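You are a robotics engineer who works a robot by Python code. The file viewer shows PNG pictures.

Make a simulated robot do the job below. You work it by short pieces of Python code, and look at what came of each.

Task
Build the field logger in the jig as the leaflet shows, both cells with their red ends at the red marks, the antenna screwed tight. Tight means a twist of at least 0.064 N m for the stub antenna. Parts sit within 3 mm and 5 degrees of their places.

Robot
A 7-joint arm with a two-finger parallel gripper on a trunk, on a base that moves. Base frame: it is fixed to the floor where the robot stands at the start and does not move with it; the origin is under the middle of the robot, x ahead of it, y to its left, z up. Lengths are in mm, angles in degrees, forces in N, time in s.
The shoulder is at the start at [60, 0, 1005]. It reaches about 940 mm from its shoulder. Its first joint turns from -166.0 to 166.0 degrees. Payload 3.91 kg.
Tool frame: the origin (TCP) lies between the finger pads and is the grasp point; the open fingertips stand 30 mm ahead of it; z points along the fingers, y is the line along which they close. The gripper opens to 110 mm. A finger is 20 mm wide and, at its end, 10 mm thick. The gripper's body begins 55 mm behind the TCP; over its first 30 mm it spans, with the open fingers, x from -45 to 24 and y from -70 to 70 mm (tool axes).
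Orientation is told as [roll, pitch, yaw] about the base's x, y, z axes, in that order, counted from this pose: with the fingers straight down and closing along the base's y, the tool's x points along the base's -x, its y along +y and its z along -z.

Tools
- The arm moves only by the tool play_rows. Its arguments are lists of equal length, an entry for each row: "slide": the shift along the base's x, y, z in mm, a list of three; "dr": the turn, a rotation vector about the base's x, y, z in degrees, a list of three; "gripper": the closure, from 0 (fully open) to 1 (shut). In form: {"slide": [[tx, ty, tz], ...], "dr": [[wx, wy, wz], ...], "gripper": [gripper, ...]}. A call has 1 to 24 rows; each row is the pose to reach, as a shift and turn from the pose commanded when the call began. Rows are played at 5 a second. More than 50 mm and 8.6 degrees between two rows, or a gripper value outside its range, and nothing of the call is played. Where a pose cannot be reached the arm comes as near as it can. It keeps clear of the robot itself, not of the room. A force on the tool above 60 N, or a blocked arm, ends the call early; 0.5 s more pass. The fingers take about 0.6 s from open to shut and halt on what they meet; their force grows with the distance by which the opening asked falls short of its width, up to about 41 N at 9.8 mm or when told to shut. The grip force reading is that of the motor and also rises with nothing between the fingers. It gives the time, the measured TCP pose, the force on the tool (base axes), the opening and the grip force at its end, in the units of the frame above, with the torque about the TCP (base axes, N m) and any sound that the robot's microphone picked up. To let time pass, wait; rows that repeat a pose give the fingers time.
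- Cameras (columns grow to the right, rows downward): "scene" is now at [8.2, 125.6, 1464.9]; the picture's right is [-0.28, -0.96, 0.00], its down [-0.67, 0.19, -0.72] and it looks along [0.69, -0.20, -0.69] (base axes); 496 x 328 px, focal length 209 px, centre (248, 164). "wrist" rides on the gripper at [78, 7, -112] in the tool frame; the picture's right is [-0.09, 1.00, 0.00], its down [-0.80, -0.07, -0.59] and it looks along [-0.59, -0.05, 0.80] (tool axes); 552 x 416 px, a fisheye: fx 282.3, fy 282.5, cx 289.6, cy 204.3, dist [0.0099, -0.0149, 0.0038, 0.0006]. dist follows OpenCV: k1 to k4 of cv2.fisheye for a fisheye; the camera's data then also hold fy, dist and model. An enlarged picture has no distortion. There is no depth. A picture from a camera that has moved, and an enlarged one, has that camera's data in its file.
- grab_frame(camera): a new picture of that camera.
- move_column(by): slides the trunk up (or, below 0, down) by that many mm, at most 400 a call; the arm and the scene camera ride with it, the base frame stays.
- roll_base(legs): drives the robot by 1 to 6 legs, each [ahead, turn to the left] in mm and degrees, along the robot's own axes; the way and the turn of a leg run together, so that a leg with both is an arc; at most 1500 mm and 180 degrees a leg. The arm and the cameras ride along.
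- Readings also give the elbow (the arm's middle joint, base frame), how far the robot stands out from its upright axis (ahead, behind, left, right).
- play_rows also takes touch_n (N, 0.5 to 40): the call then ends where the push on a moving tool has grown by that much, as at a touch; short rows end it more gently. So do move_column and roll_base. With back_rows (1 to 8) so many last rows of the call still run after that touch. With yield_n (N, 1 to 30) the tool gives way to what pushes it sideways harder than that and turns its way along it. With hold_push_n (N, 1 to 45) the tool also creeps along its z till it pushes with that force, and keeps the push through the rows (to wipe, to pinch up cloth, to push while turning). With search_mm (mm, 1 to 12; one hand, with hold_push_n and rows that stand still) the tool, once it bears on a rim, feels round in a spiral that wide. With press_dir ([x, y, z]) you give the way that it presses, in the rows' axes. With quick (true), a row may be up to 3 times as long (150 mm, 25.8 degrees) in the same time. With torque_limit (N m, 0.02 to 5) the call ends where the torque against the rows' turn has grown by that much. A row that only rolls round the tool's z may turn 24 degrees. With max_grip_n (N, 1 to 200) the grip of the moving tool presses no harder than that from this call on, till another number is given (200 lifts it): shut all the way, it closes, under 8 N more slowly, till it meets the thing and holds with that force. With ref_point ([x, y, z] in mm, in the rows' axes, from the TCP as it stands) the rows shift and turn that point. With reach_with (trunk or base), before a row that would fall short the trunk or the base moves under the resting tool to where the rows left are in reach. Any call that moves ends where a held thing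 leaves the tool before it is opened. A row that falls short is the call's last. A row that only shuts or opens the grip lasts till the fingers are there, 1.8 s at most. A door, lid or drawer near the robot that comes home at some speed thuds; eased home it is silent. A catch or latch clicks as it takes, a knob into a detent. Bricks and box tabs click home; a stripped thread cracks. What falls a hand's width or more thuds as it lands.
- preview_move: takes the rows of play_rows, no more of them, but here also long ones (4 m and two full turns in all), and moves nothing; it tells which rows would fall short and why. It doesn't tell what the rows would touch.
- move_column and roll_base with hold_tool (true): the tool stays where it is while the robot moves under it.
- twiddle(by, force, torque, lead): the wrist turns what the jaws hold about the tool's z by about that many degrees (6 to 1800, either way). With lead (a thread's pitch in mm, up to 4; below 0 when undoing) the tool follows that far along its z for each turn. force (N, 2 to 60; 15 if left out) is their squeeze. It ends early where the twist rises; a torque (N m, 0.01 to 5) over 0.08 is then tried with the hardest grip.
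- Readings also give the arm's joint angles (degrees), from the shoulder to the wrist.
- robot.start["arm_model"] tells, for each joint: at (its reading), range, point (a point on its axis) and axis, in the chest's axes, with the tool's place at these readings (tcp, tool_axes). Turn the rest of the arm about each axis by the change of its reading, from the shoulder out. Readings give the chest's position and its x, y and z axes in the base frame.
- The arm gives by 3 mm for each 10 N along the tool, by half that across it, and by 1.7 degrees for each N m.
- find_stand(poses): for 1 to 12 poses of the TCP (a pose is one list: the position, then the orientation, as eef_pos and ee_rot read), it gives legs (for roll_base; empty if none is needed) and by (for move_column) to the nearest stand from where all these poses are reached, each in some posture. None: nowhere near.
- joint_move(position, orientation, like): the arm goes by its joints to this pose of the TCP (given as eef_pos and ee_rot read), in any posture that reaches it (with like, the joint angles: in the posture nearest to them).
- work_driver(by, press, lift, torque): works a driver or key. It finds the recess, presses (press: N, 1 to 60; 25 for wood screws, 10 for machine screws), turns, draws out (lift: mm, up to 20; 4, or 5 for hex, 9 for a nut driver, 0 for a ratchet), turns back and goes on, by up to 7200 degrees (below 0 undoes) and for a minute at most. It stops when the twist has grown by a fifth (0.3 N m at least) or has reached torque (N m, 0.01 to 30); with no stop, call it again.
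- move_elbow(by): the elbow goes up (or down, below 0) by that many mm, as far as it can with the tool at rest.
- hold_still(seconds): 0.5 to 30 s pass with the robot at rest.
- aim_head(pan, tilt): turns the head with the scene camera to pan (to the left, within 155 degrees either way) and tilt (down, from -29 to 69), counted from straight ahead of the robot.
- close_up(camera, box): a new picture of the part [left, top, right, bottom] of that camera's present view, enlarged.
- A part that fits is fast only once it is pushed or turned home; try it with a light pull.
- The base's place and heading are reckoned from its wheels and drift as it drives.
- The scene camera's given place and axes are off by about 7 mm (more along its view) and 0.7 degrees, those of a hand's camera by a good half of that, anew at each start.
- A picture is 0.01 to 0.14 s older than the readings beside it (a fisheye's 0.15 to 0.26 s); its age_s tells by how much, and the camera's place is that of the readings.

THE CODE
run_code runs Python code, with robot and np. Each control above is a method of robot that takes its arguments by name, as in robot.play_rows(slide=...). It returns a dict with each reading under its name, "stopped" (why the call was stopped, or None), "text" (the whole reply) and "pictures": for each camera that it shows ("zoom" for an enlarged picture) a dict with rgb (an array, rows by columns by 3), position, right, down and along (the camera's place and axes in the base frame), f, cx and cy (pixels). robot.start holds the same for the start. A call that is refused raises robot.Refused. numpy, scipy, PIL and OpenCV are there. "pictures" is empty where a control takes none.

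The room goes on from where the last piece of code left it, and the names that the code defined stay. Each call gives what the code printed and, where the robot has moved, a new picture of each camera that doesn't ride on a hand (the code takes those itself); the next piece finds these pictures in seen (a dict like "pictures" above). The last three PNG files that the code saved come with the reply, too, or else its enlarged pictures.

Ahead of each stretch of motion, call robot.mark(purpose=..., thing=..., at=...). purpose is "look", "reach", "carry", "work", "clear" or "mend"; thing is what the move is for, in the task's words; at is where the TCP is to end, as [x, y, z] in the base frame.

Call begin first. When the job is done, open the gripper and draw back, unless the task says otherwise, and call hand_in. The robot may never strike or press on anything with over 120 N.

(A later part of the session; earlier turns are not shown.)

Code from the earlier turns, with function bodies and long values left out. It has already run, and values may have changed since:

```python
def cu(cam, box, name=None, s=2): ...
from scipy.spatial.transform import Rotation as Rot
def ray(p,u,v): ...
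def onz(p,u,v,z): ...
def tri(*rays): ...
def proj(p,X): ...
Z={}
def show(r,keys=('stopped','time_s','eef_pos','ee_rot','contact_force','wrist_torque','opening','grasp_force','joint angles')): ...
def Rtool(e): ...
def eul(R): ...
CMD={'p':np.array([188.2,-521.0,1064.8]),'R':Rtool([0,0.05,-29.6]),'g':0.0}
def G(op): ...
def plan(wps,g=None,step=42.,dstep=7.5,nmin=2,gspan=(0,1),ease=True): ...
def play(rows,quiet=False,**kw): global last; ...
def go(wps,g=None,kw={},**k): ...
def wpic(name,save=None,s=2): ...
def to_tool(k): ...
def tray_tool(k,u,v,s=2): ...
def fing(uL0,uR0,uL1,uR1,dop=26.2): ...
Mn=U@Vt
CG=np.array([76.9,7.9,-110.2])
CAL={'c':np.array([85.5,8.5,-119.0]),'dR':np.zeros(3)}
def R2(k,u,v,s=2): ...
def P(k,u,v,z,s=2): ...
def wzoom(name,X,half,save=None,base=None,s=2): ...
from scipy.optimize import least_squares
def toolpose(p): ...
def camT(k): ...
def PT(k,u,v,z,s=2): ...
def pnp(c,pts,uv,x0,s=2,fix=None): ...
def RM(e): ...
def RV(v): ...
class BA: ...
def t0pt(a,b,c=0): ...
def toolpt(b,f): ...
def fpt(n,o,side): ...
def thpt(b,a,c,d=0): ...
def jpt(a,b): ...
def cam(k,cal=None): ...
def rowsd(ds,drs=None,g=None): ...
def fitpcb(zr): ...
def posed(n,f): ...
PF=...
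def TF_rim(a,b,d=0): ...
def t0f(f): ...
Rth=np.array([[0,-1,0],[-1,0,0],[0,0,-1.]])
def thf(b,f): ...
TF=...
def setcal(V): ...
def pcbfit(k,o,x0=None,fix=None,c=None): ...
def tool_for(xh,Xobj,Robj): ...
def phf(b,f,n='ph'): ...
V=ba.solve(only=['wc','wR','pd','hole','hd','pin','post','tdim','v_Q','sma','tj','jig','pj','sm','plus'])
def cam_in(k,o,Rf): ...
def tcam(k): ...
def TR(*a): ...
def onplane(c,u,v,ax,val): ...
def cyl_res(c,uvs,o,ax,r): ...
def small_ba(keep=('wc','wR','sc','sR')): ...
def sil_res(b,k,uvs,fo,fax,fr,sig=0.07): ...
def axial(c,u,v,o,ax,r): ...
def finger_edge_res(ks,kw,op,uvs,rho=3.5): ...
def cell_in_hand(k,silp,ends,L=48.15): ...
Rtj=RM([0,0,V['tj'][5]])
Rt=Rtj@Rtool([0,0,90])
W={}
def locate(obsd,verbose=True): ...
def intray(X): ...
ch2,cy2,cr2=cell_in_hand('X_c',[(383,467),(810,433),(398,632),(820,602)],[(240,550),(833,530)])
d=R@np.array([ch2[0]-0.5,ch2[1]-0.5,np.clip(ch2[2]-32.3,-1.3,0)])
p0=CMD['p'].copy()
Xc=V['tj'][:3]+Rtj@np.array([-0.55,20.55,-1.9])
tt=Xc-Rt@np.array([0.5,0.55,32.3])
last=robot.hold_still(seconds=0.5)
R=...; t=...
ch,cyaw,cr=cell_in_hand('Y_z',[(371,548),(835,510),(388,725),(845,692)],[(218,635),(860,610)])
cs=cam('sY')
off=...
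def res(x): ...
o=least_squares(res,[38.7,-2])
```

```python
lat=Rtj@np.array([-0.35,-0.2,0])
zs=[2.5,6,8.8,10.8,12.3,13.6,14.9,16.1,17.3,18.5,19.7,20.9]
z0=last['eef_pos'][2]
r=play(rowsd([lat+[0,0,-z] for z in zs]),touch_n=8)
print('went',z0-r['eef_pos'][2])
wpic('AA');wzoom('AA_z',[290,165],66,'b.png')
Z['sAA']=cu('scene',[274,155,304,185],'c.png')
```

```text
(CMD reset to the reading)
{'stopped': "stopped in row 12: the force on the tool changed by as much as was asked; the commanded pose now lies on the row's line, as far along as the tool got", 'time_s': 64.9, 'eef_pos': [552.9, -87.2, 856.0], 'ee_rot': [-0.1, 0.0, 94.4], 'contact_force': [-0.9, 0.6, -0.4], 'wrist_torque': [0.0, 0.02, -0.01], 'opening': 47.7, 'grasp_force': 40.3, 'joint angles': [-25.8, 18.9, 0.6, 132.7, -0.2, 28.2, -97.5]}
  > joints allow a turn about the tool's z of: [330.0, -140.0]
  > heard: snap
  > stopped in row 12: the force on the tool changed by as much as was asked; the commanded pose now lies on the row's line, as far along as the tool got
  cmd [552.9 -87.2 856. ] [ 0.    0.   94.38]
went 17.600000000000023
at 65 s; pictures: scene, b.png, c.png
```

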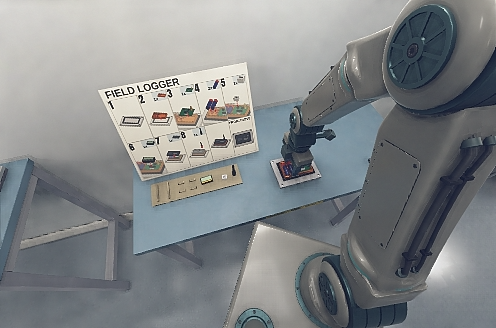

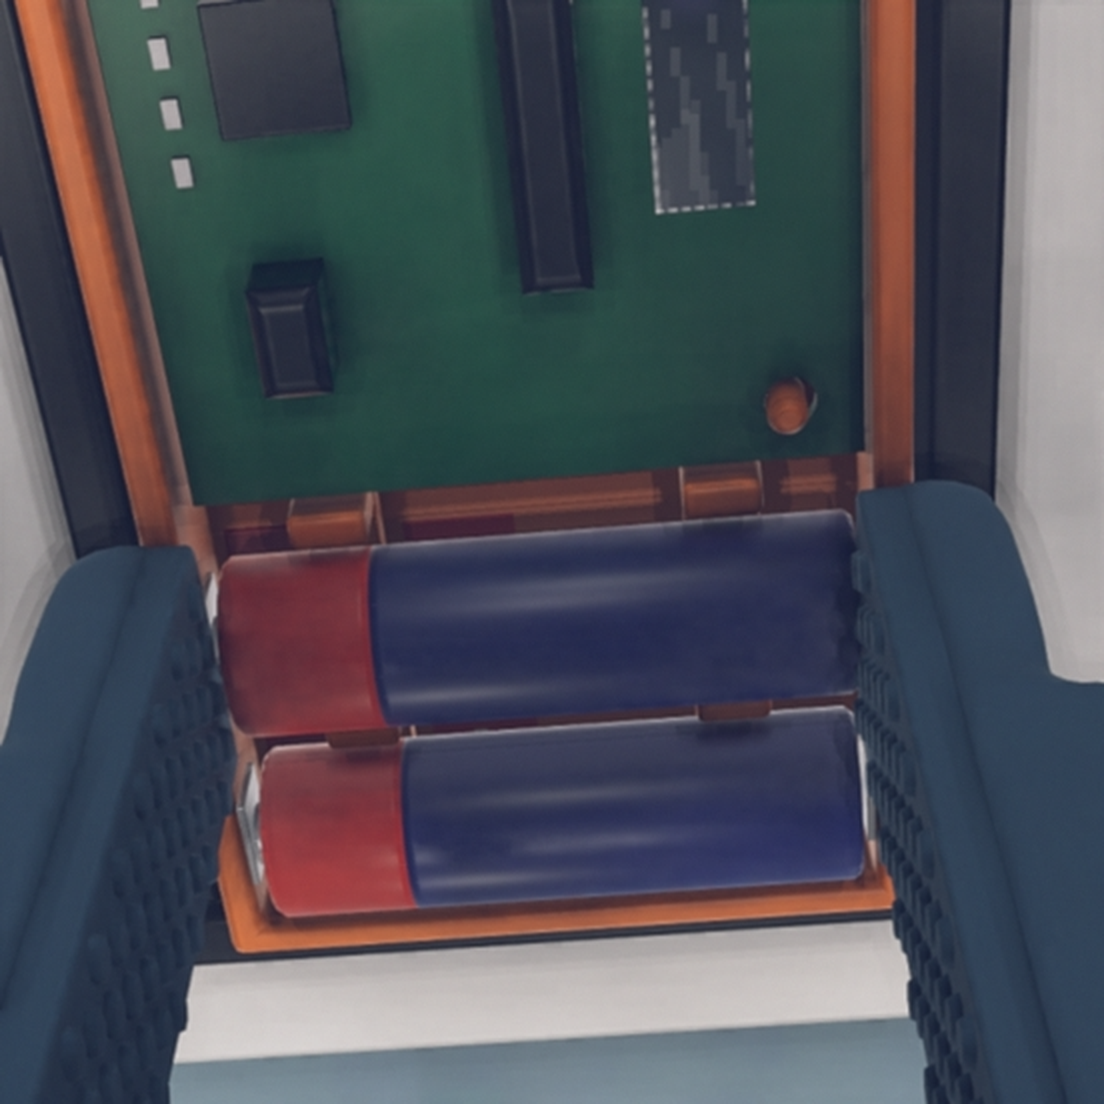

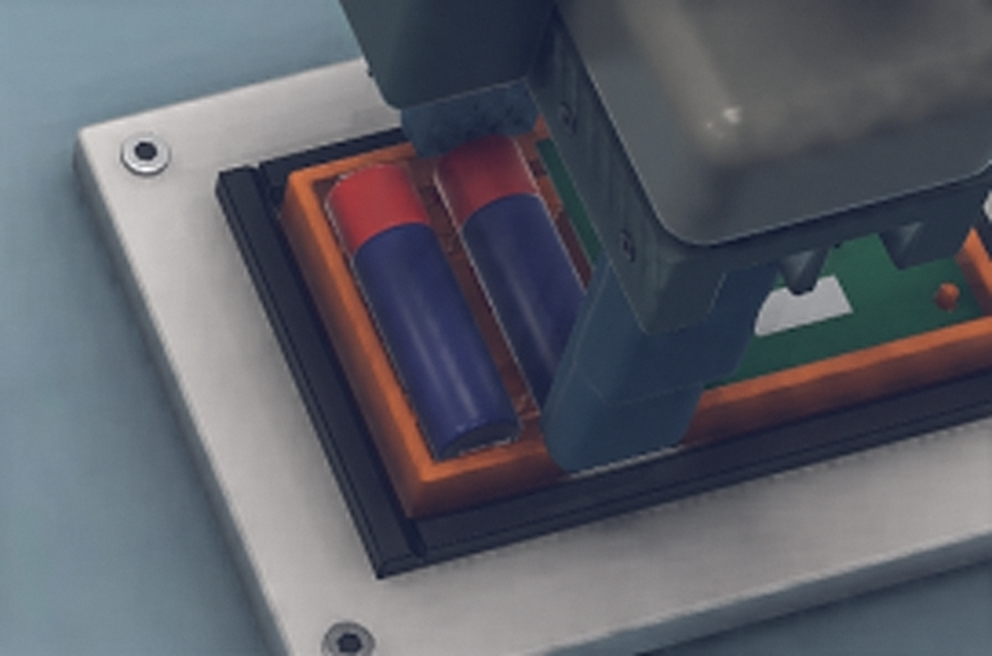

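```python
b3=small_ba()
b3.par('sen',[573,137,816,-8]);b3.par('sd',[13,13,10]);b3.par('lcd',[576,198,816,8]);b3.par('ld',[21,38,10]);b3.par('kz',[806.5],1.0)
def boxpt(n,dn,a,b,d=0): return lambda V_:V_[n][:3]+RM([0,0,V_[n][3]])@(V_[dn]*[a/2,b/2,-d])
for (a,b,d),uv in {(1,1,0):(533,304),(1,-1,0):(630,297),(-1,-1,0):(634,372),(-1,1,0):(536,379),(-1,1,1):(543,406),(-1,-1,1):(636,401)}.items(): b3.add('sG_mod',boxpt('sen','sd',a,b,d),uv,2)
for (a,b,d),uv in {(1,1,0):(82,375),(1,-1,0):(317,300),(-1,-1,0):(352,410),(-1,1,0):(115,485),(-1,1,1):(125,513),(-1,-1,1):(360,439)}.items(): b3.add('sG_mod',boxpt('lcd','ld',a,b,d),uv,2)
for k,l in (('R_c',[(368,274),(647,232)]),('S_c',[(360,240),(641,198)]),('T_c',[(374,150),(617,112)]),('X_lcd',[(562,1088),(1071,997)])):
    b3.add(k,boxpt('lcd','ld',1,1),l[0],3);b3.add(k,boxpt('lcd','ld',-1,1),l[1],3)
b3.extra.append(lambda V_:[(V_['sen'][2]-V_['sd'][2]-V_['kz'][0])/0.1,(V_['lcd'][2]-V_['ld'][2]-V_['kz'][0])/0.1])
V3=b3.solve(only=['sen','sd','lcd','ld','kz'])
cs=b3.camera(V3,'sG_mod')
print('ant base',onz(cs,786/2,293/2,V3['kz'][0]),'dia',np.linalg.norm(onz(cs,745/2,297/2,806.5)-onz(cs,828/2,289/2,806.5)))
B=onz(cs,786/2,293/2,V3['kz'][0]);print('tip',tri(ray(cs,765/2,109/2),(B,np.array([0,0,1.]))))
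Z['sAA_ant']=cu('scene',[220,160,244,184],'a.png')
```

```text
cost 3.8 n 40
sen [571.43 140.26 816.46  -7.11] +- [0.55 0.45 1.09 0.82]
sd [14.06 15.84  9.97] +- [0.38 0.28 0.71]
lcd [573.72 200.43 816.71   8.13] +- [0.34 0.44 1.   0.25]
ld [21.67 39.68 10.22] +- [0.19 0.27 0.62]
kz [806.49] +- [0.85]
ant base [578.33 105.71 806.49] dia 14.024403336370602
tip (array([578.33, 105.58, 866.45]), [0.13, 0.13])
at 65 s; pictures: a.png
```

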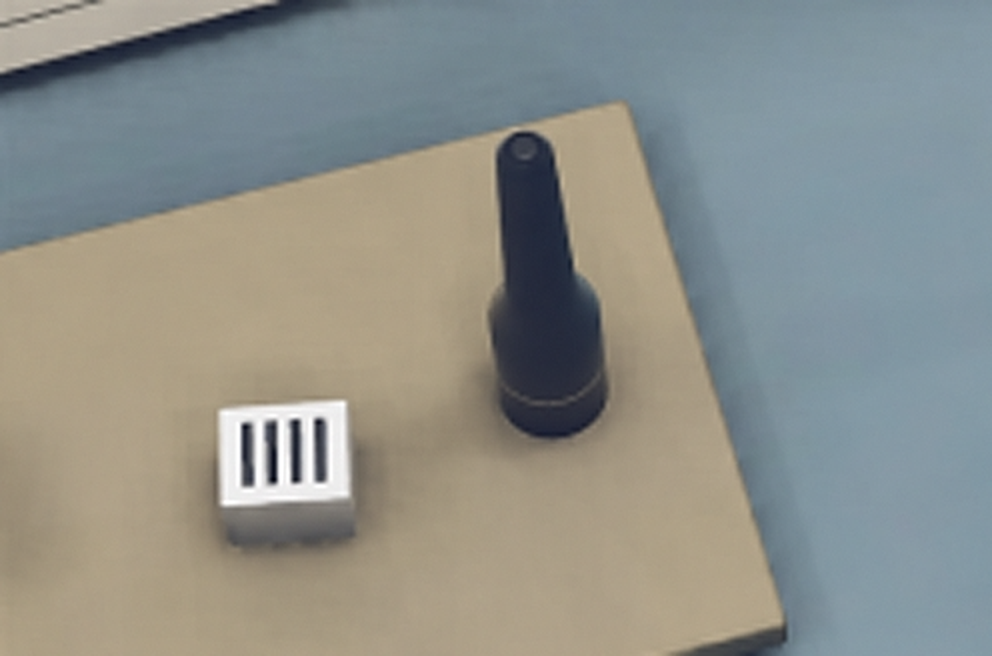

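```python
robot.mark(purpose='clear',thing='second cell',at=[553,-86,875])
play(rowsd([[0,0,0],[0,0,0],[0,0,5],[0,1,18]],g=[G(58)]*4),quiet=True)
robot.mark(purpose='reach',thing='sensor module',at=[571,140,842])
go([([556,-50,905],[0,0,93]),([566,70,925],[0,0,87]),([571,134,908],[0,0,83.3]),([571.4,140.3,864],[0,0,82.9])],g=G(24),gspan=(0.1,0.7))
last=robot.hold_still(seconds=0.5)
wpic('AB','a.png');wzoom('AB_s',[571.4,140.3,816],40,'b.png');wzoom('AB_a',[578.3,105.6,835],60,'c.png')
Z['sAB']=cu('scene',[196,160,244,192])
```

```text
{'stopped': None, 'time_s': 68.8, 'eef_pos': [573.1, 140.2, 864.1], 'ee_rot': [-0.5, 0.1, 82.9], 'contact_force': [0.0, 0.3, 0.1], 'wrist_torque': [-0.02, 0.02, 0.04], 'opening': 24.2, 'grasp_force': 0.2, 'joint angles': [-53.5, 25.4, 5.8, 119.1, -4.8, 35.4, -49.9]}
  > joints allow a turn about the tool's z of: [280.0, -170.0]
  cmd [571.4 140.3 864. ] [ 0.   0.  82.9]
at 69 s; pictures: scene, a.png, b.png, c.png
```

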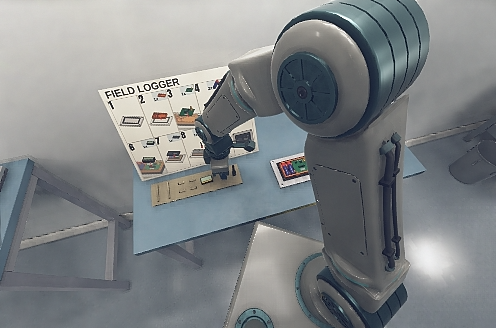

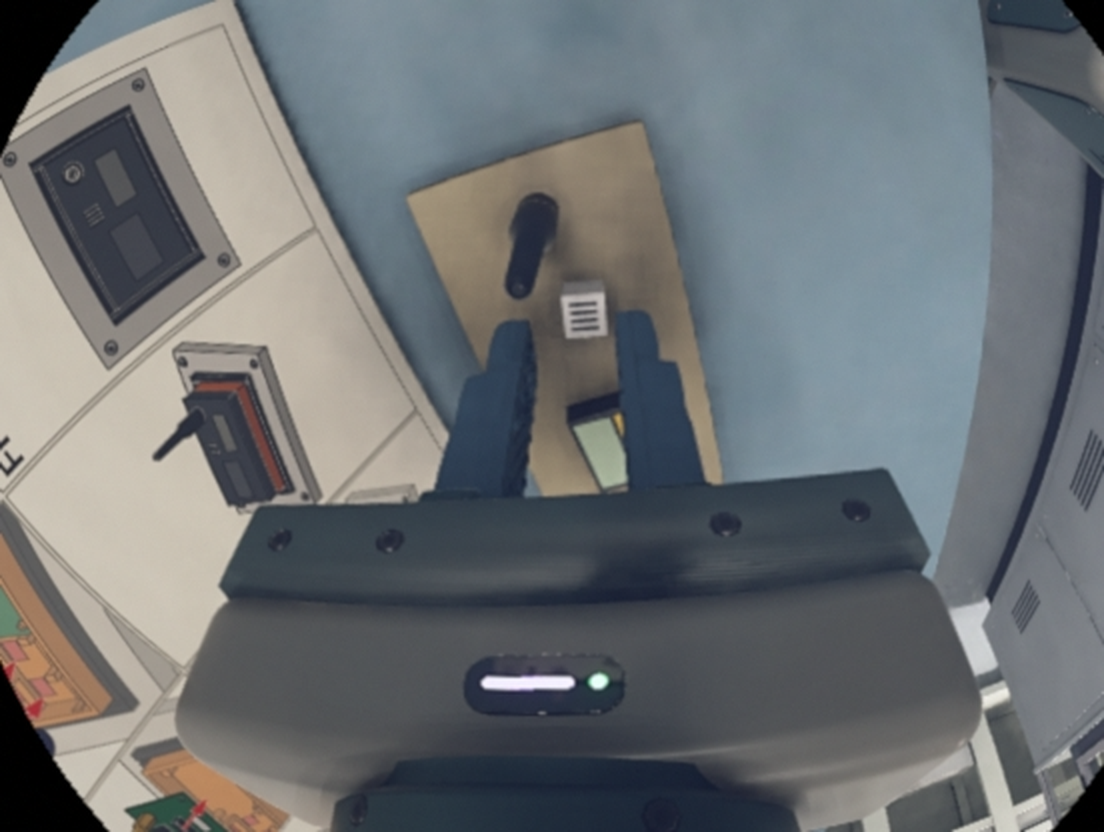

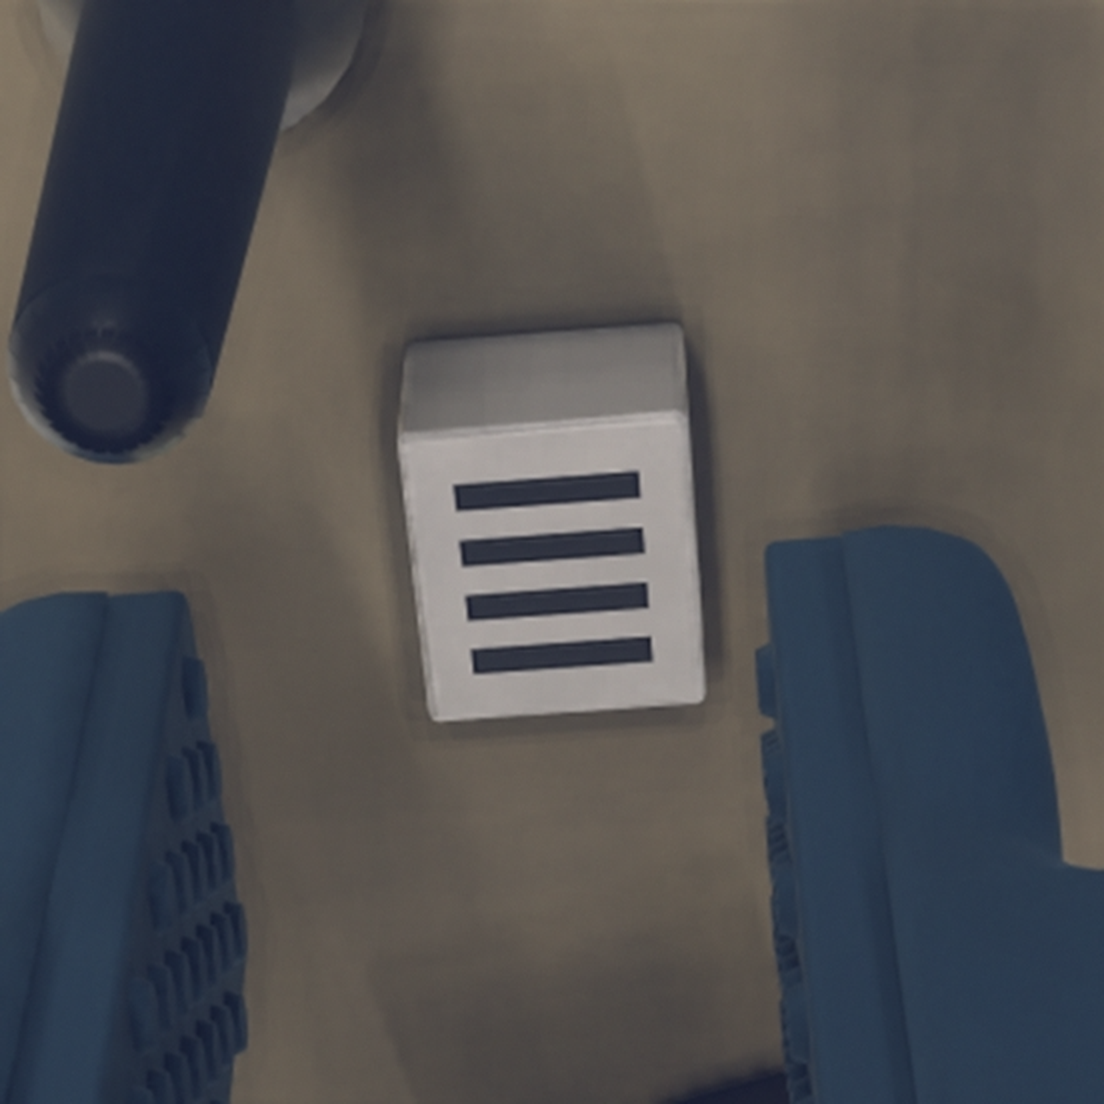

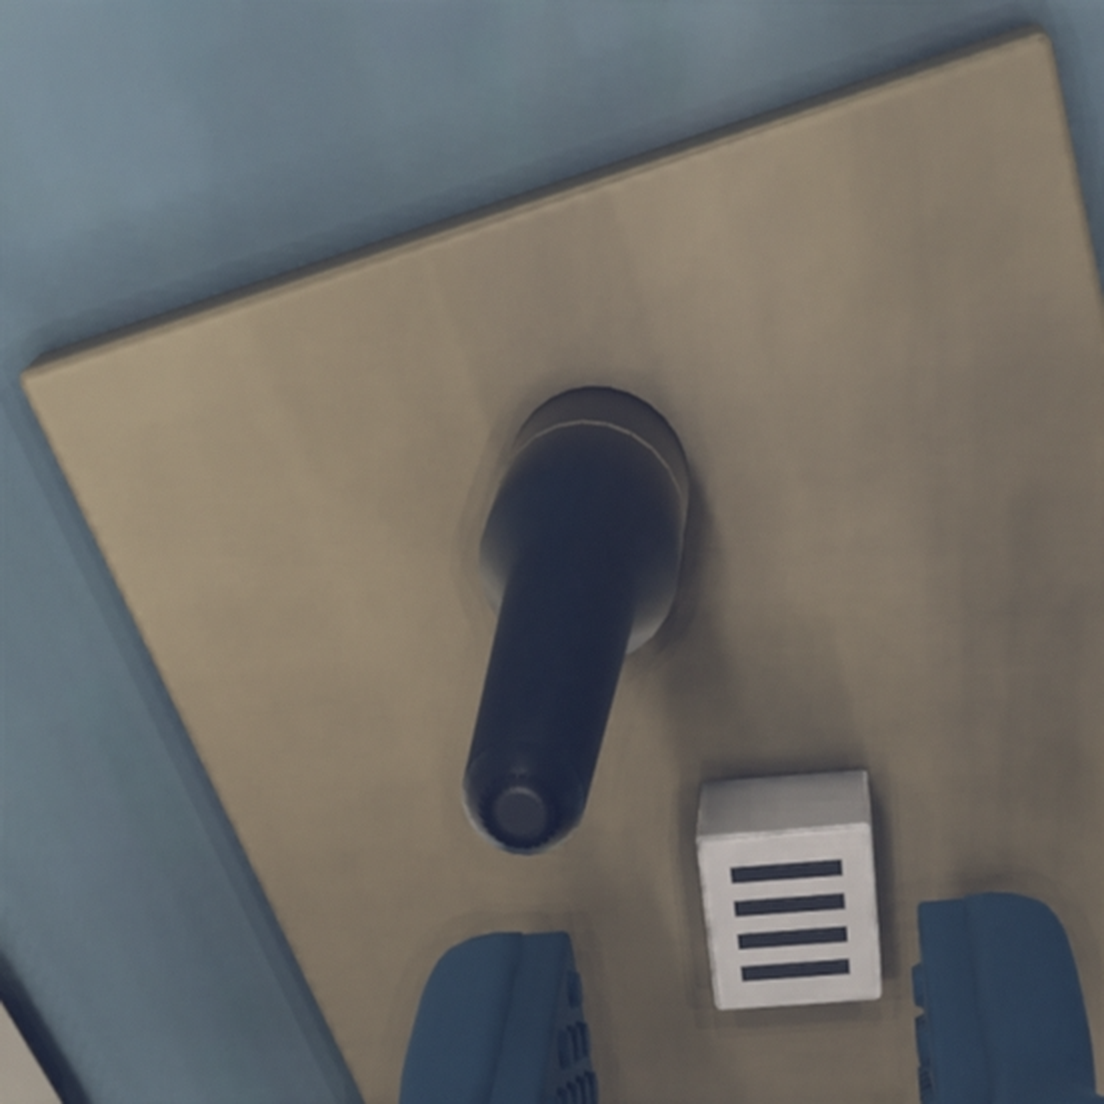

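```python
for (a,b,d),uv in {(1,1,0):(433,724),(1,-1,0):(398,436),(-1,-1,0):(689,412),(-1,1,0):(706,701),(1,-1,1):(407,342),(-1,-1,1):(682,321)}.items(): b3.add('AB_s',boxpt('sen','sd',a,b,d),uv,2.5)
b3.par('k1',[618,88]);b3.par('k2',[540,82]);b3.par('atip',[578.3,105.6,866.4])
for n,a,b in(('k1',(21,378),(840,74)),('k2',(1047,36),(961,466))):
    f=lambda V_,n=n:np.r_[V_[n],V_['kz']];b3.add('AB_a',f,a,2.5);b3.add('sG_mod',f,b,2)
f=lambda V_:V_['atip'];b3.add('AB_s',f,(103,393),2);b3.add('sG_mod',f,(765,110),1.5)
V3=b3.solve(only=['sen','sd','lcd','ld','kz','atip','k1','k2','v_AB','v_sG'])
t,R=b3.tool(V3,'AB');print(R.T@(V3['sen'][:3]-t),eul(R))
```

```text
cost 7.4 n 64
sen [571.1  140.22 817.09  -7.33] +- [0.37 0.4  0.64 0.29]
sd [13.87 15.83 10.59] +- [0.11 0.13 0.25]
lcd [573.75 200.46 816.74   8.15] +- [0.32 0.4  0.86 0.25]
ld [21.66 39.68 10.24] +- [0.17 0.27 0.58]
kz [806.49] +- [0.66]
v_sG [ 0.12  0.08  0.02 -0.   -0.    0.02] +- [0.6  0.58 0.39 0.03 0.03 0.07]
v_AB [-0.1  -0.05 -0.01  0.01 -0.   -0.03] +- [0.32 0.32 0.29 0.05 0.05 0.08]
k1 [619.39  89.1 ] +- [0.46 0.4 ]
k2 [540.82  83.19] +- [0.4  0.39]
atip [578.84 105.67 865.93] +- [0.41 0.42 0.81]
[-0.25  2.8  47.72] [-0.36  0.2  82.89]
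at 69 s; pictures: none, as the robot has not moved
```

```python
d=R@np.array([-0.5,2.8,22.4])
fs=(0.2,0.55,0.85,1,1)
play(rowsd([np.r_[d[:2]*min(1,f*2),d[2]*f] for f in fs],[[0,0,-0.2]]*5,g=[G(21)]*5))
wpic('AC');wzoom('AC_s',[290,168],40,'b.png')
```

```text
{'stopped': None, 'time_s': 70.6, 'eef_pos': [568.8, 142.3, 843.2], 'ee_rot': [-0.5, 0.1, 82.9], 'contact_force': [-0.2, -1.0, -0.6], 'wrist_torque': [-0.01, 0.0, 0.0], 'opening': 21.1, 'grasp_force': 0.0, 'joint angles': [-54.2, 27.7, 5.6, 120.3, -5.5, 32.0, -48.8]}
  > joints allow a turn about the tool's z of: [280.0, -170.0]
  cmd [568.81 141.05 841.58] [ 0.   0.  82.7]
at 71 s; pictures: scene, b.png
```

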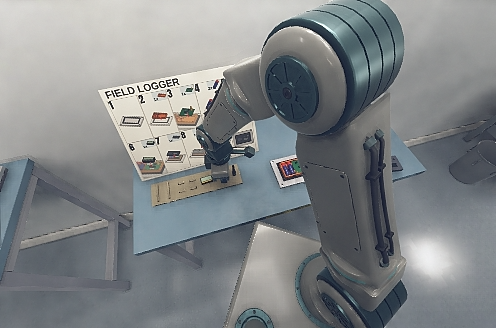

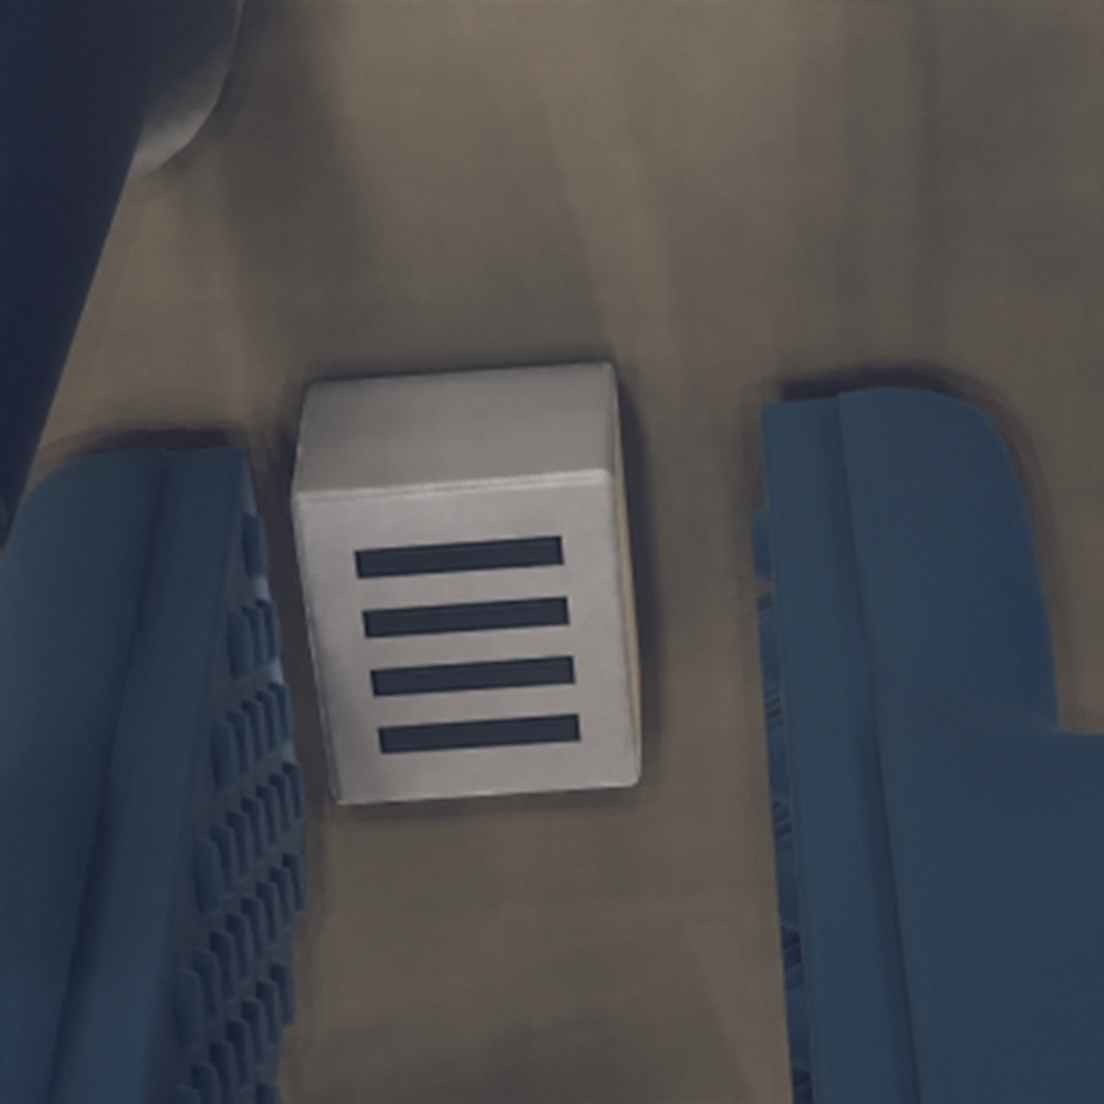

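```python
for (a,b,d),uv in {(1,1,0):(337,807),(1,-1,0):(292,495),(-1,-1,0):(613,469),(-1,1,0):(638,785),(1,-1,1):(309,381),(-1,-1,1):(612,360)}.items(): b3.add('AC_s',boxpt('sen','sd',a,b,d),uv,2.5)
b3.par('slit',[4.5,5.5])
def slitpt(n,a,b): return lambda V_:V_[n][:3]+RM([0,0,V_[n][3]])@np.array([a*V_['slit'][0],b*V_['slit'][1],0.1])
for k,l in(('AB_s',[(454,485),(639,470),(652,661),(473,674)]),('AC_s',[(355,551),(562,535),(580,741),(381,754)])):
    for (a,b),uv in zip(((1,-1),(-1,-1),(-1,1),(1,1)),l): b3.add(k,slitpt('sen',a,b),uv,1.2)
V3=b3.solve(only=['sen','sd','kz','slit','v_AB','v_AC'])
t,R=b3.tool(V3,'AC');st=R.T@(V3['sen'][:3]-t);print(st,eul(R),t)
```

```text
cost 14.7 n 92
sen [571.19 140.26 817.28  -7.54] +- [0.33 0.39 0.59 0.15]
sd [13.77 15.89 10.65] +- [0.08 0.11 0.16]
kz [806.62] +- [0.63]
v_AB [-0.05  0.05 -0.    0.01 -0.   -0.02] +- [0.28 0.28 0.27 0.05 0.05 0.07]
v_AC [-0.29 -0.3  -0.04 -0.    0.01  0.  ] +- [0.28 0.3  0.27 0.05 0.05 0.08]
slit [4.48 5.2 ] +- [0.03 0.03]
[ 1.18 -2.13 25.98] [-0.37  0.16 83.  ] [569.06 141.78 843.23]
at 71 s; pictures: none, as the robot has not moved
```

```python
d=R@np.array([0.9,-1.8,0.2])
play(rowsd([d]*6,[[0,0,-0.3]]*6,g=[G(21),G(21),G(21),G(15),G(4),G(4)]))
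robot.mark(purpose='carry',thing='sensor module',at=[570,-111,857])
p0=CMD['p'].copy()
go([(p0+[0,0,10],None),(p0+[0,0,40],None)],step=20)
wpic('AD');wzoom('AD_s',[290,168],40,'b.png')
```

```text
{'stopped': None, 'time_s': 71.9, 'eef_pos': [569.5, 141.1, 843.7], 'ee_rot': [-0.4, 0.2, 82.4], 'contact_force': [0.0, -0.3, 0.5], 'wrist_torque': [-0.01, -0.02, -0.02], 'opening': 13.3, 'grasp_force': 38.2, 'joint angles': [-54.1, 27.9, 5.5, 120.0, -5.4, 32.1, -48.6]}
  > mean force: [-0.12, -0.3, 0.27]
  > joints allow a turn about the tool's z of: [280.0, -170.0]
  cmd [570.49 139.94 841.4 ] [ 0.   0.  82.4]
{'stopped': None, 'time_s': 73.3, 'eef_pos': [570.7, 140.2, 882.0], 'ee_rot': [-0.4, 0.1, 82.4], 'contact_force': [0.1, -0.3, -0.7], 'wrist_torque': [-0.02, 0.0, -0.04], 'opening': 13.2, 'grasp_force': 37.9, 'joint angles': [-53.1, 23.2, 6.5, 119.0, -4.7, 37.8, -49.3]}
  > joints allow a turn about the tool's z of: [270.0, -170.0]
  cmd [570.49 139.94 881.4 ] [ 0.   0.  82.4]
at 73 s; pictures: scene, b.png
```

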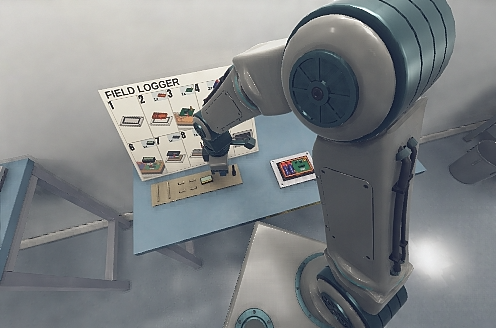

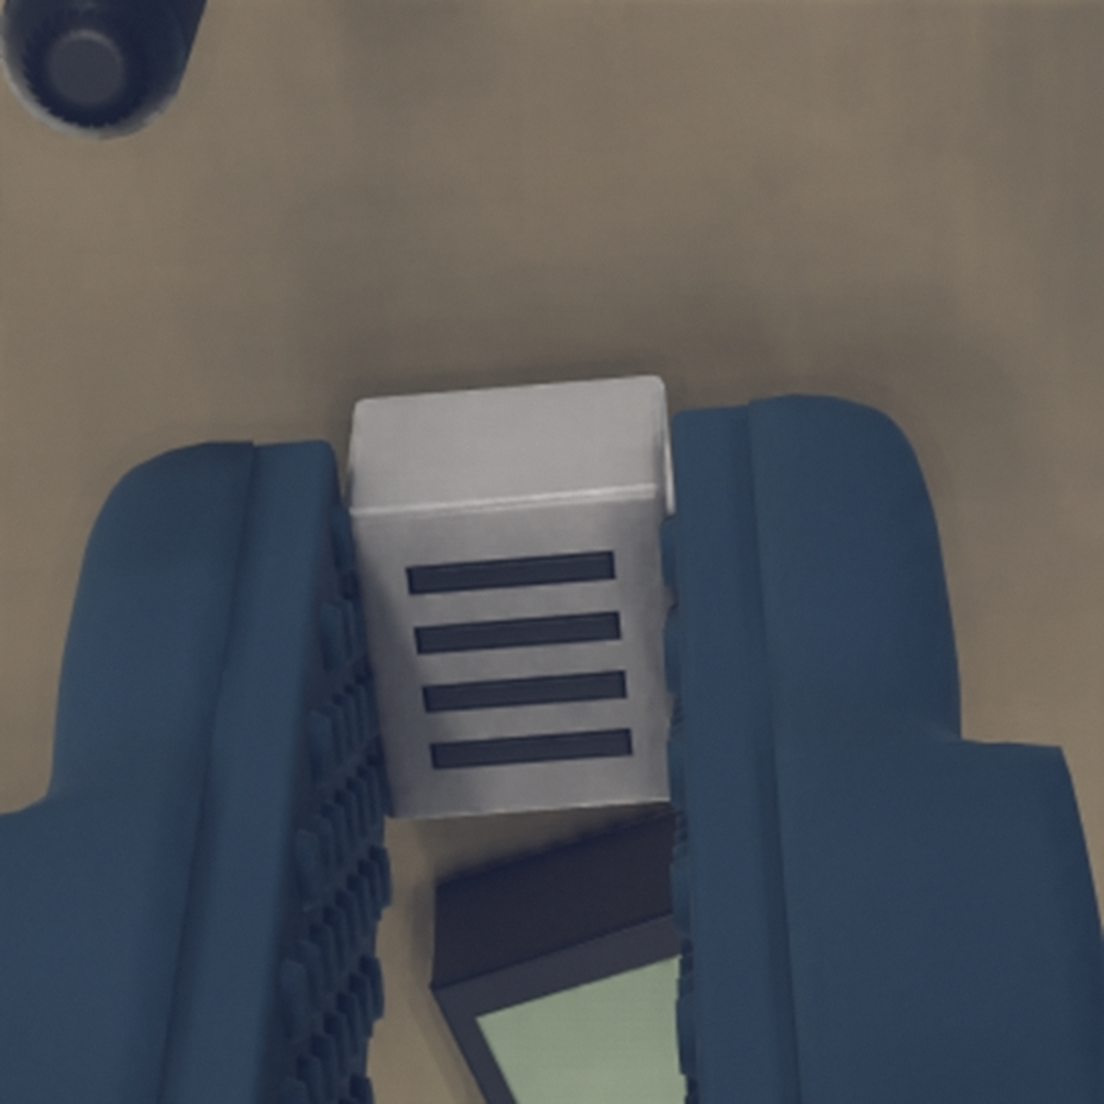

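```python
sd=V3['sd'];sl=V3['slit']
def sen_in_hand(k,slits,bots):
    pts=[(a*sl[0],b*sl[1],0.1) for a,b in((1,-1),(-1,-1),(-1,1),(1,1))]+[(sd[0]/2,-sd[1]/2,-sd[2]),(-sd[0]/2,-sd[1]/2,-sd[2])]
    return pnp(camT(k),[Rth@np.array(p) for p in pts],slits+bots,[0,0,26,0,0,0],fix=[3,4])
xs,e=sen_in_hand('AD_s',[(406,567),(613,550),(632,754),(432,769)],[(356,399),(663,374)]);print(xs,e)
Z['sAD']=cu('scene',[270,148,324,190],'c.png')
Xs=posed('pj',lambda V_:[V['sm'][0],V['sm'][1],sd[2]])(V)
tt,Rs=tool_for(xs,Xs,Rtj);print(Xs,tt,eul(Rs))
go([([568,138,912],None),([564,70,922],[0,0,86]),([568,-70,900],[0,0,93]),(tt+[0,2,26],Rs),(tt+[0,0,12],Rs)])
last=robot.hold_still(seconds=0.5)
wpic('AE');wzoom('AE_all',[300,150],100,'a.png');wzoom('AE_z',[290,155],44,'b.png')
Z['sAE']=cu('scene',[276,152,312,182],'c.png')
```

```text
[ 0.35  0.05 25.71  0.    0.    0.29] [ 0.7 -0.6  0.6  0.8  0.1  0.7  0.7  0.1 -0.3 -1.1 -2.   0.1]
[ 570.41 -110.69  833.94] [ 570.43 -110.34  859.64] [ 0.    0.   94.67]
{'stopped': None, 'time_s': 75.7, 'eef_pos': [569.0, -109.8, 872.7], 'ee_rot': [-0.2, 0.0, 94.8], 'contact_force': [0.0, -0.3, 0.1], 'wrist_torque': [-0.02, -0.05, -0.02], 'opening': 13.2, 'grasp_force': 38.2, 'joint angles': [-23.3, 18.7, -0.2, 129.0, 0.2, 32.1, -101.5]}
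  > joints allow a turn about the tool's z of: [330.0, -130.0]
  cmd [ 570.43 -110.34  871.64] [ 0.    0.   94.67]
at 76 s; pictures: scene, a.png, b.png, c.png
```

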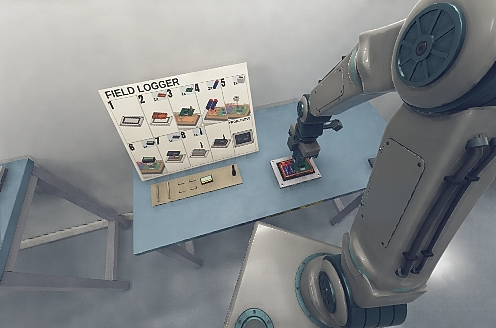

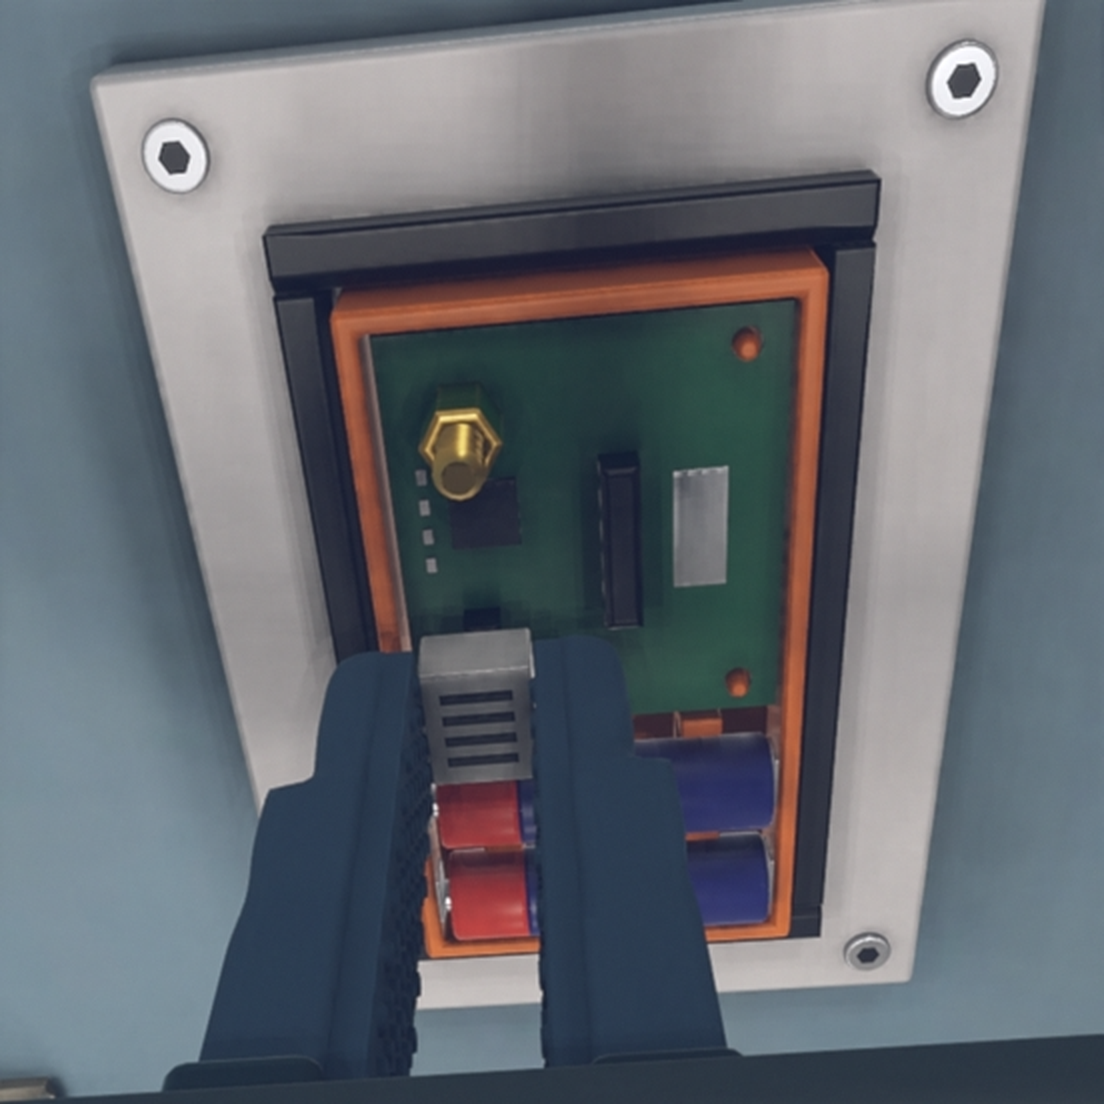

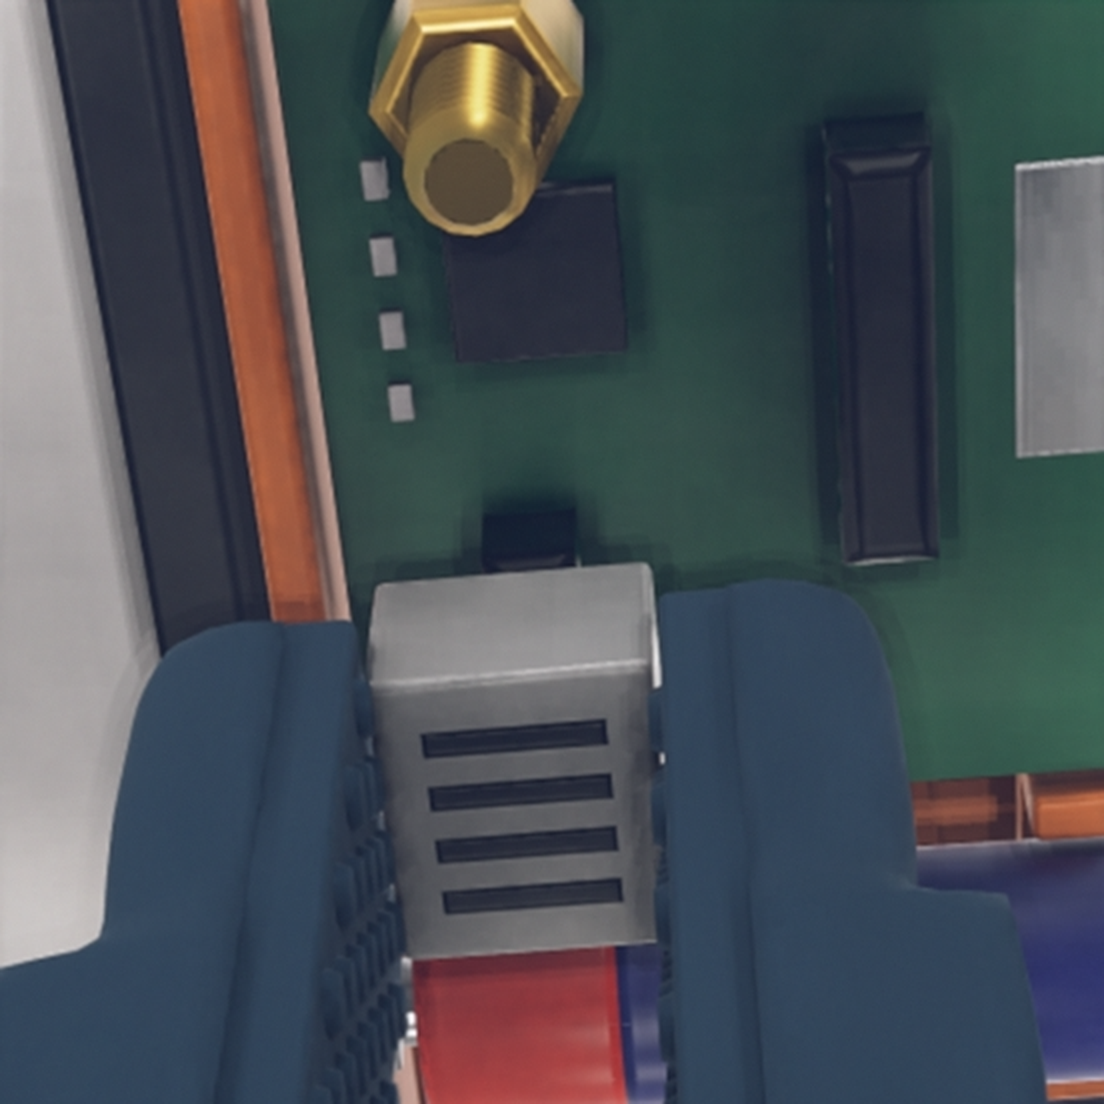

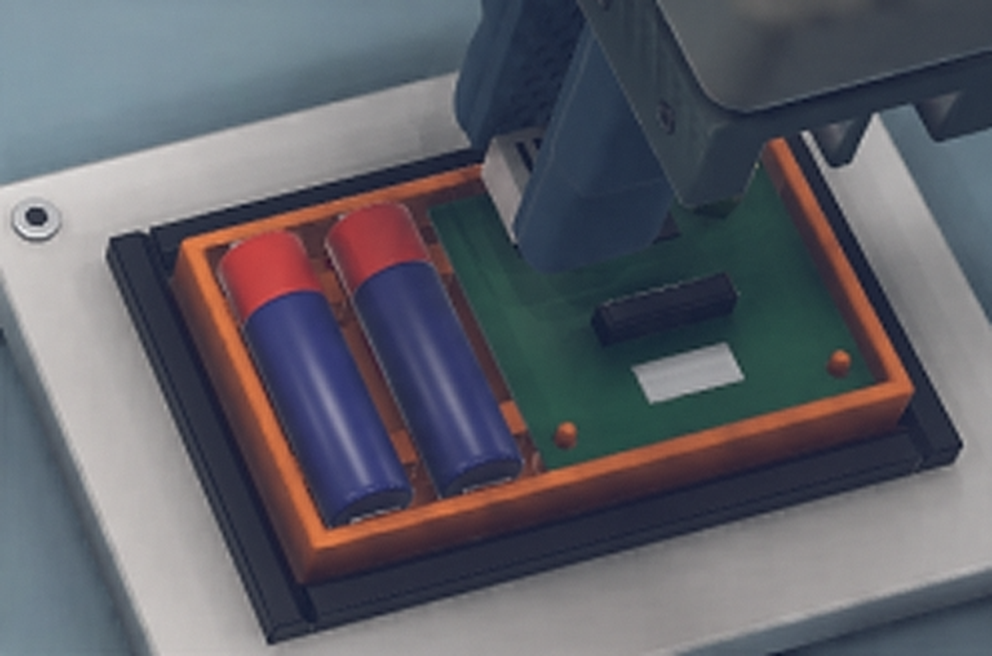

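```python
def rel_ba(pose_keys=('tj','pj')):
    b=small_ba()
    b.par('jig',V['jig'],[.2,.2,.3,.04])
    b.par('tj',V['tj'],[.5,.5,.3,.03,.03,.3]);b.par('pj',V['pj'],[.8,.8,.3,.1,.1,.6])
    b.par('scale',[1.0],0.002)
    b.extra.append(lambda V_:[(V_['tj'][2]-V_['pj'][2]-3.1)/0.2,(V_['tj'][2]-V_['jig'][2]-(V['tj'][2]-V['jig'][2]))/0.2])
    return b
def wpt(n):
    if n.startswith('scr_'):
        a=1 if n[4]=='f' else -1;b=1 if n[5]=='l' else -1
        return lambda V_:V_['jig'][:3]+RM([0,0,V_['jig'][3]])@np.r_[V['jdim']*[a/2,b/2],0]*V_['scale'][0]
    if n.startswith('rim_'):
        a=1 if n[4]=='f' else -1;b=1 if n[5]=='l' else -1;q=np.array(TF_rim(a,b)(V));return posed('tj',lambda V_:q*V_['scale'][0])
    if n in TF: q=np.array(TF[n](V));return posed('tj',lambda V_:q*V_['scale'][0])
    q=np.array(PF[n](V),float);return posed('pj',lambda V_:q*V_['scale'][0])
def addw(b,k,d,sig=1.5):
    for n,uv in d.items(): b.add(k,wpt(n),uv,sig,n)
def held(b,base,n,f):
    def g(V_):
        t,R=b.tool(V_,base);return t+R@(V_[n][:3]+RM(V_[n][3:])@Rth@np.array(f(V_),float))
    return g
b4=rel_ba()
addw(b4,'AE_all',{'scr_fr':(174,157),'scr_nr':(964,79),'scr_nl':(868,954),'rim_fr':(330,316),'rim_nr':(828,270),'rim_nl':(789,936),'rim_fl':(429,958),'lab_fr':(674,471),'lab_nr':(728,466),'lab_nl':(726,583),'lab_fl':(674,586)})
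addw(b4,'AE_z',{'sma':(469,183),'w0':(374,179),'w1':(383,257),'w2':(392,330),'w3':(400,402),'chip_nl':(626,350),'chip_fl':(457,360),'chip_nr':(614,182),'hd_flt':(845,566),'hd_nlt':(939,559),'hd_frb':(823,121),'hd_nrb':(923,113),'lab_fr':(1016,164),'lab_fl':(1017,458),'sm_frb':(482,514),'sm_nrb':(575,508)},2.2)
addw(b4,'sAE',{'scr_fl':(36,216),'rim_fl':(182,245),'rim_nl':(313,546),'rim_nr':(913,387),'c_fl':(429,210),'lab_fl':(632,366),'lab_fr':(726,342),'lab_nr':(745,379),'lab_nl':(652,404)},2)
b4.par('sh',xs,[1,1,1,.4,.4,1]);b4.par('ss',[1.0],0.005)
for (a,b),uv in zip(((1,-1),(-1,-1),(-1,1),(1,1)),[(422,734),(606,719),(623,901),(444,915)]): b4.add('AE_z',held(b4,'AE','sh',lambda V_,a=a,b=b:np.array([a*sl[0],b*sl[1],0.1])*V_['ss'][0]),uv,1.5,'slit')
def sbox(a,b,d): return lambda V_:np.array([a*sd[0]/2,b*sd[1]/2,-d*sd[2]])*V_['ss'][0]
for q,uv in(((1,-1,1),(376,585)),((-1,-1,1),(651,561))): b4.add('AE_z',held(b4,'AE','sh',sbox(*q)),uv,2.5,'sb')
for q,uv in(((1,1,0),(495,137)),((1,1,1),(480,177)),((-1,1,1),(514,243))): b4.add('sAE',held(b4,'AE','sh',sbox(*q)),uv,2.5,'sb')
V4=b4.solve(only=['tj','pj','sh','ss','scale','v_AE','v_sAE'])
def report(b,V_,Xobj,Robj,tgt):
    Rp_=RM(V_['pj'][3:]);d=Rp_.T@(Xobj-V_['pj'][:3])-tgt
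    print('offset in board frame',d,'rel rot',Rot.from_matrix(Rp_.T@Robj).as_euler('xyz',degrees=True));return d
t,R=b4.tool(V4,'AE')
d4=report(b4,V4,held(b4,'AE','sh',sbox(0,0,1))(V4),R@RM(V4['sh'][3:])@Rth,np.array([V['sm'][0],V['sm'][1],0]))
```

```text
cost 18.3 n 90
tj [ 554.39 -106.68  826.41   -0.02   -0.      4.43] +- [0.21 0.21 0.18 0.03 0.03 0.1 ]
pj [ 555.51 -125.29  823.39    0.01   -0.01    4.17] +- [0.2  0.2  0.19 0.09 0.09 0.12]
scale [1.] +- [0.]
v_AE [-0.53  0.38 -0.08  0.    0.01  0.  ] +- [0.25 0.27 0.24 0.05 0.05 0.06]
v_sAE [ 0.01  0.14  0.05  0.   -0.   -0.01] +- [0.59 0.59 0.39 0.03 0.03 0.07]
sh [ 0.26  0.12 25.7  -0.09 -0.06  0.18] +- [0.26 0.16 0.33 0.32 0.33 0.3 ]
ss [1.] +- [0.]
  big sAE rim_fl [182. 245.] [-0.9  -5.31]
offset in board frame [ 0.4   1.23 12.49] rel rot [-0.02 -0.04  0.37]
at 76 s; pictures: none, as the robot has not moved
```

```python
lat=Rtj@np.array([-0.4,-1.2,0])
play(rowsd([lat+[0,0,-z] for z in(1.5,3.5,4.6,4.6,4.6)],[[0,0,-0.35]]*5))
wpic('AF');wzoom('AF_z',[290,155],44,'b.png')
```

```text
{'stopped': None, 'time_s': 77.2, 'eef_pos': [568.7, -110.3, 867.8], 'ee_rot': [-0.2, 0.0, 94.2], 'contact_force': [-0.9, 0.4, -0.4], 'wrist_torque': [0.03, -0.02, 0.01], 'opening': 13.2, 'grasp_force': 38.2, 'joint angles': [-23.2, 19.3, -0.3, 129.0, 0.2, 31.5, -101.2]}
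  > mean force: [0.05, 0.25, -0.18]
  > joints allow a turn about the tool's z of: [330.0, -130.0]
  cmd [ 570.12 -111.57  867.04] [ 0.    0.   94.32]
at 77 s; pictures: scene, b.png
```

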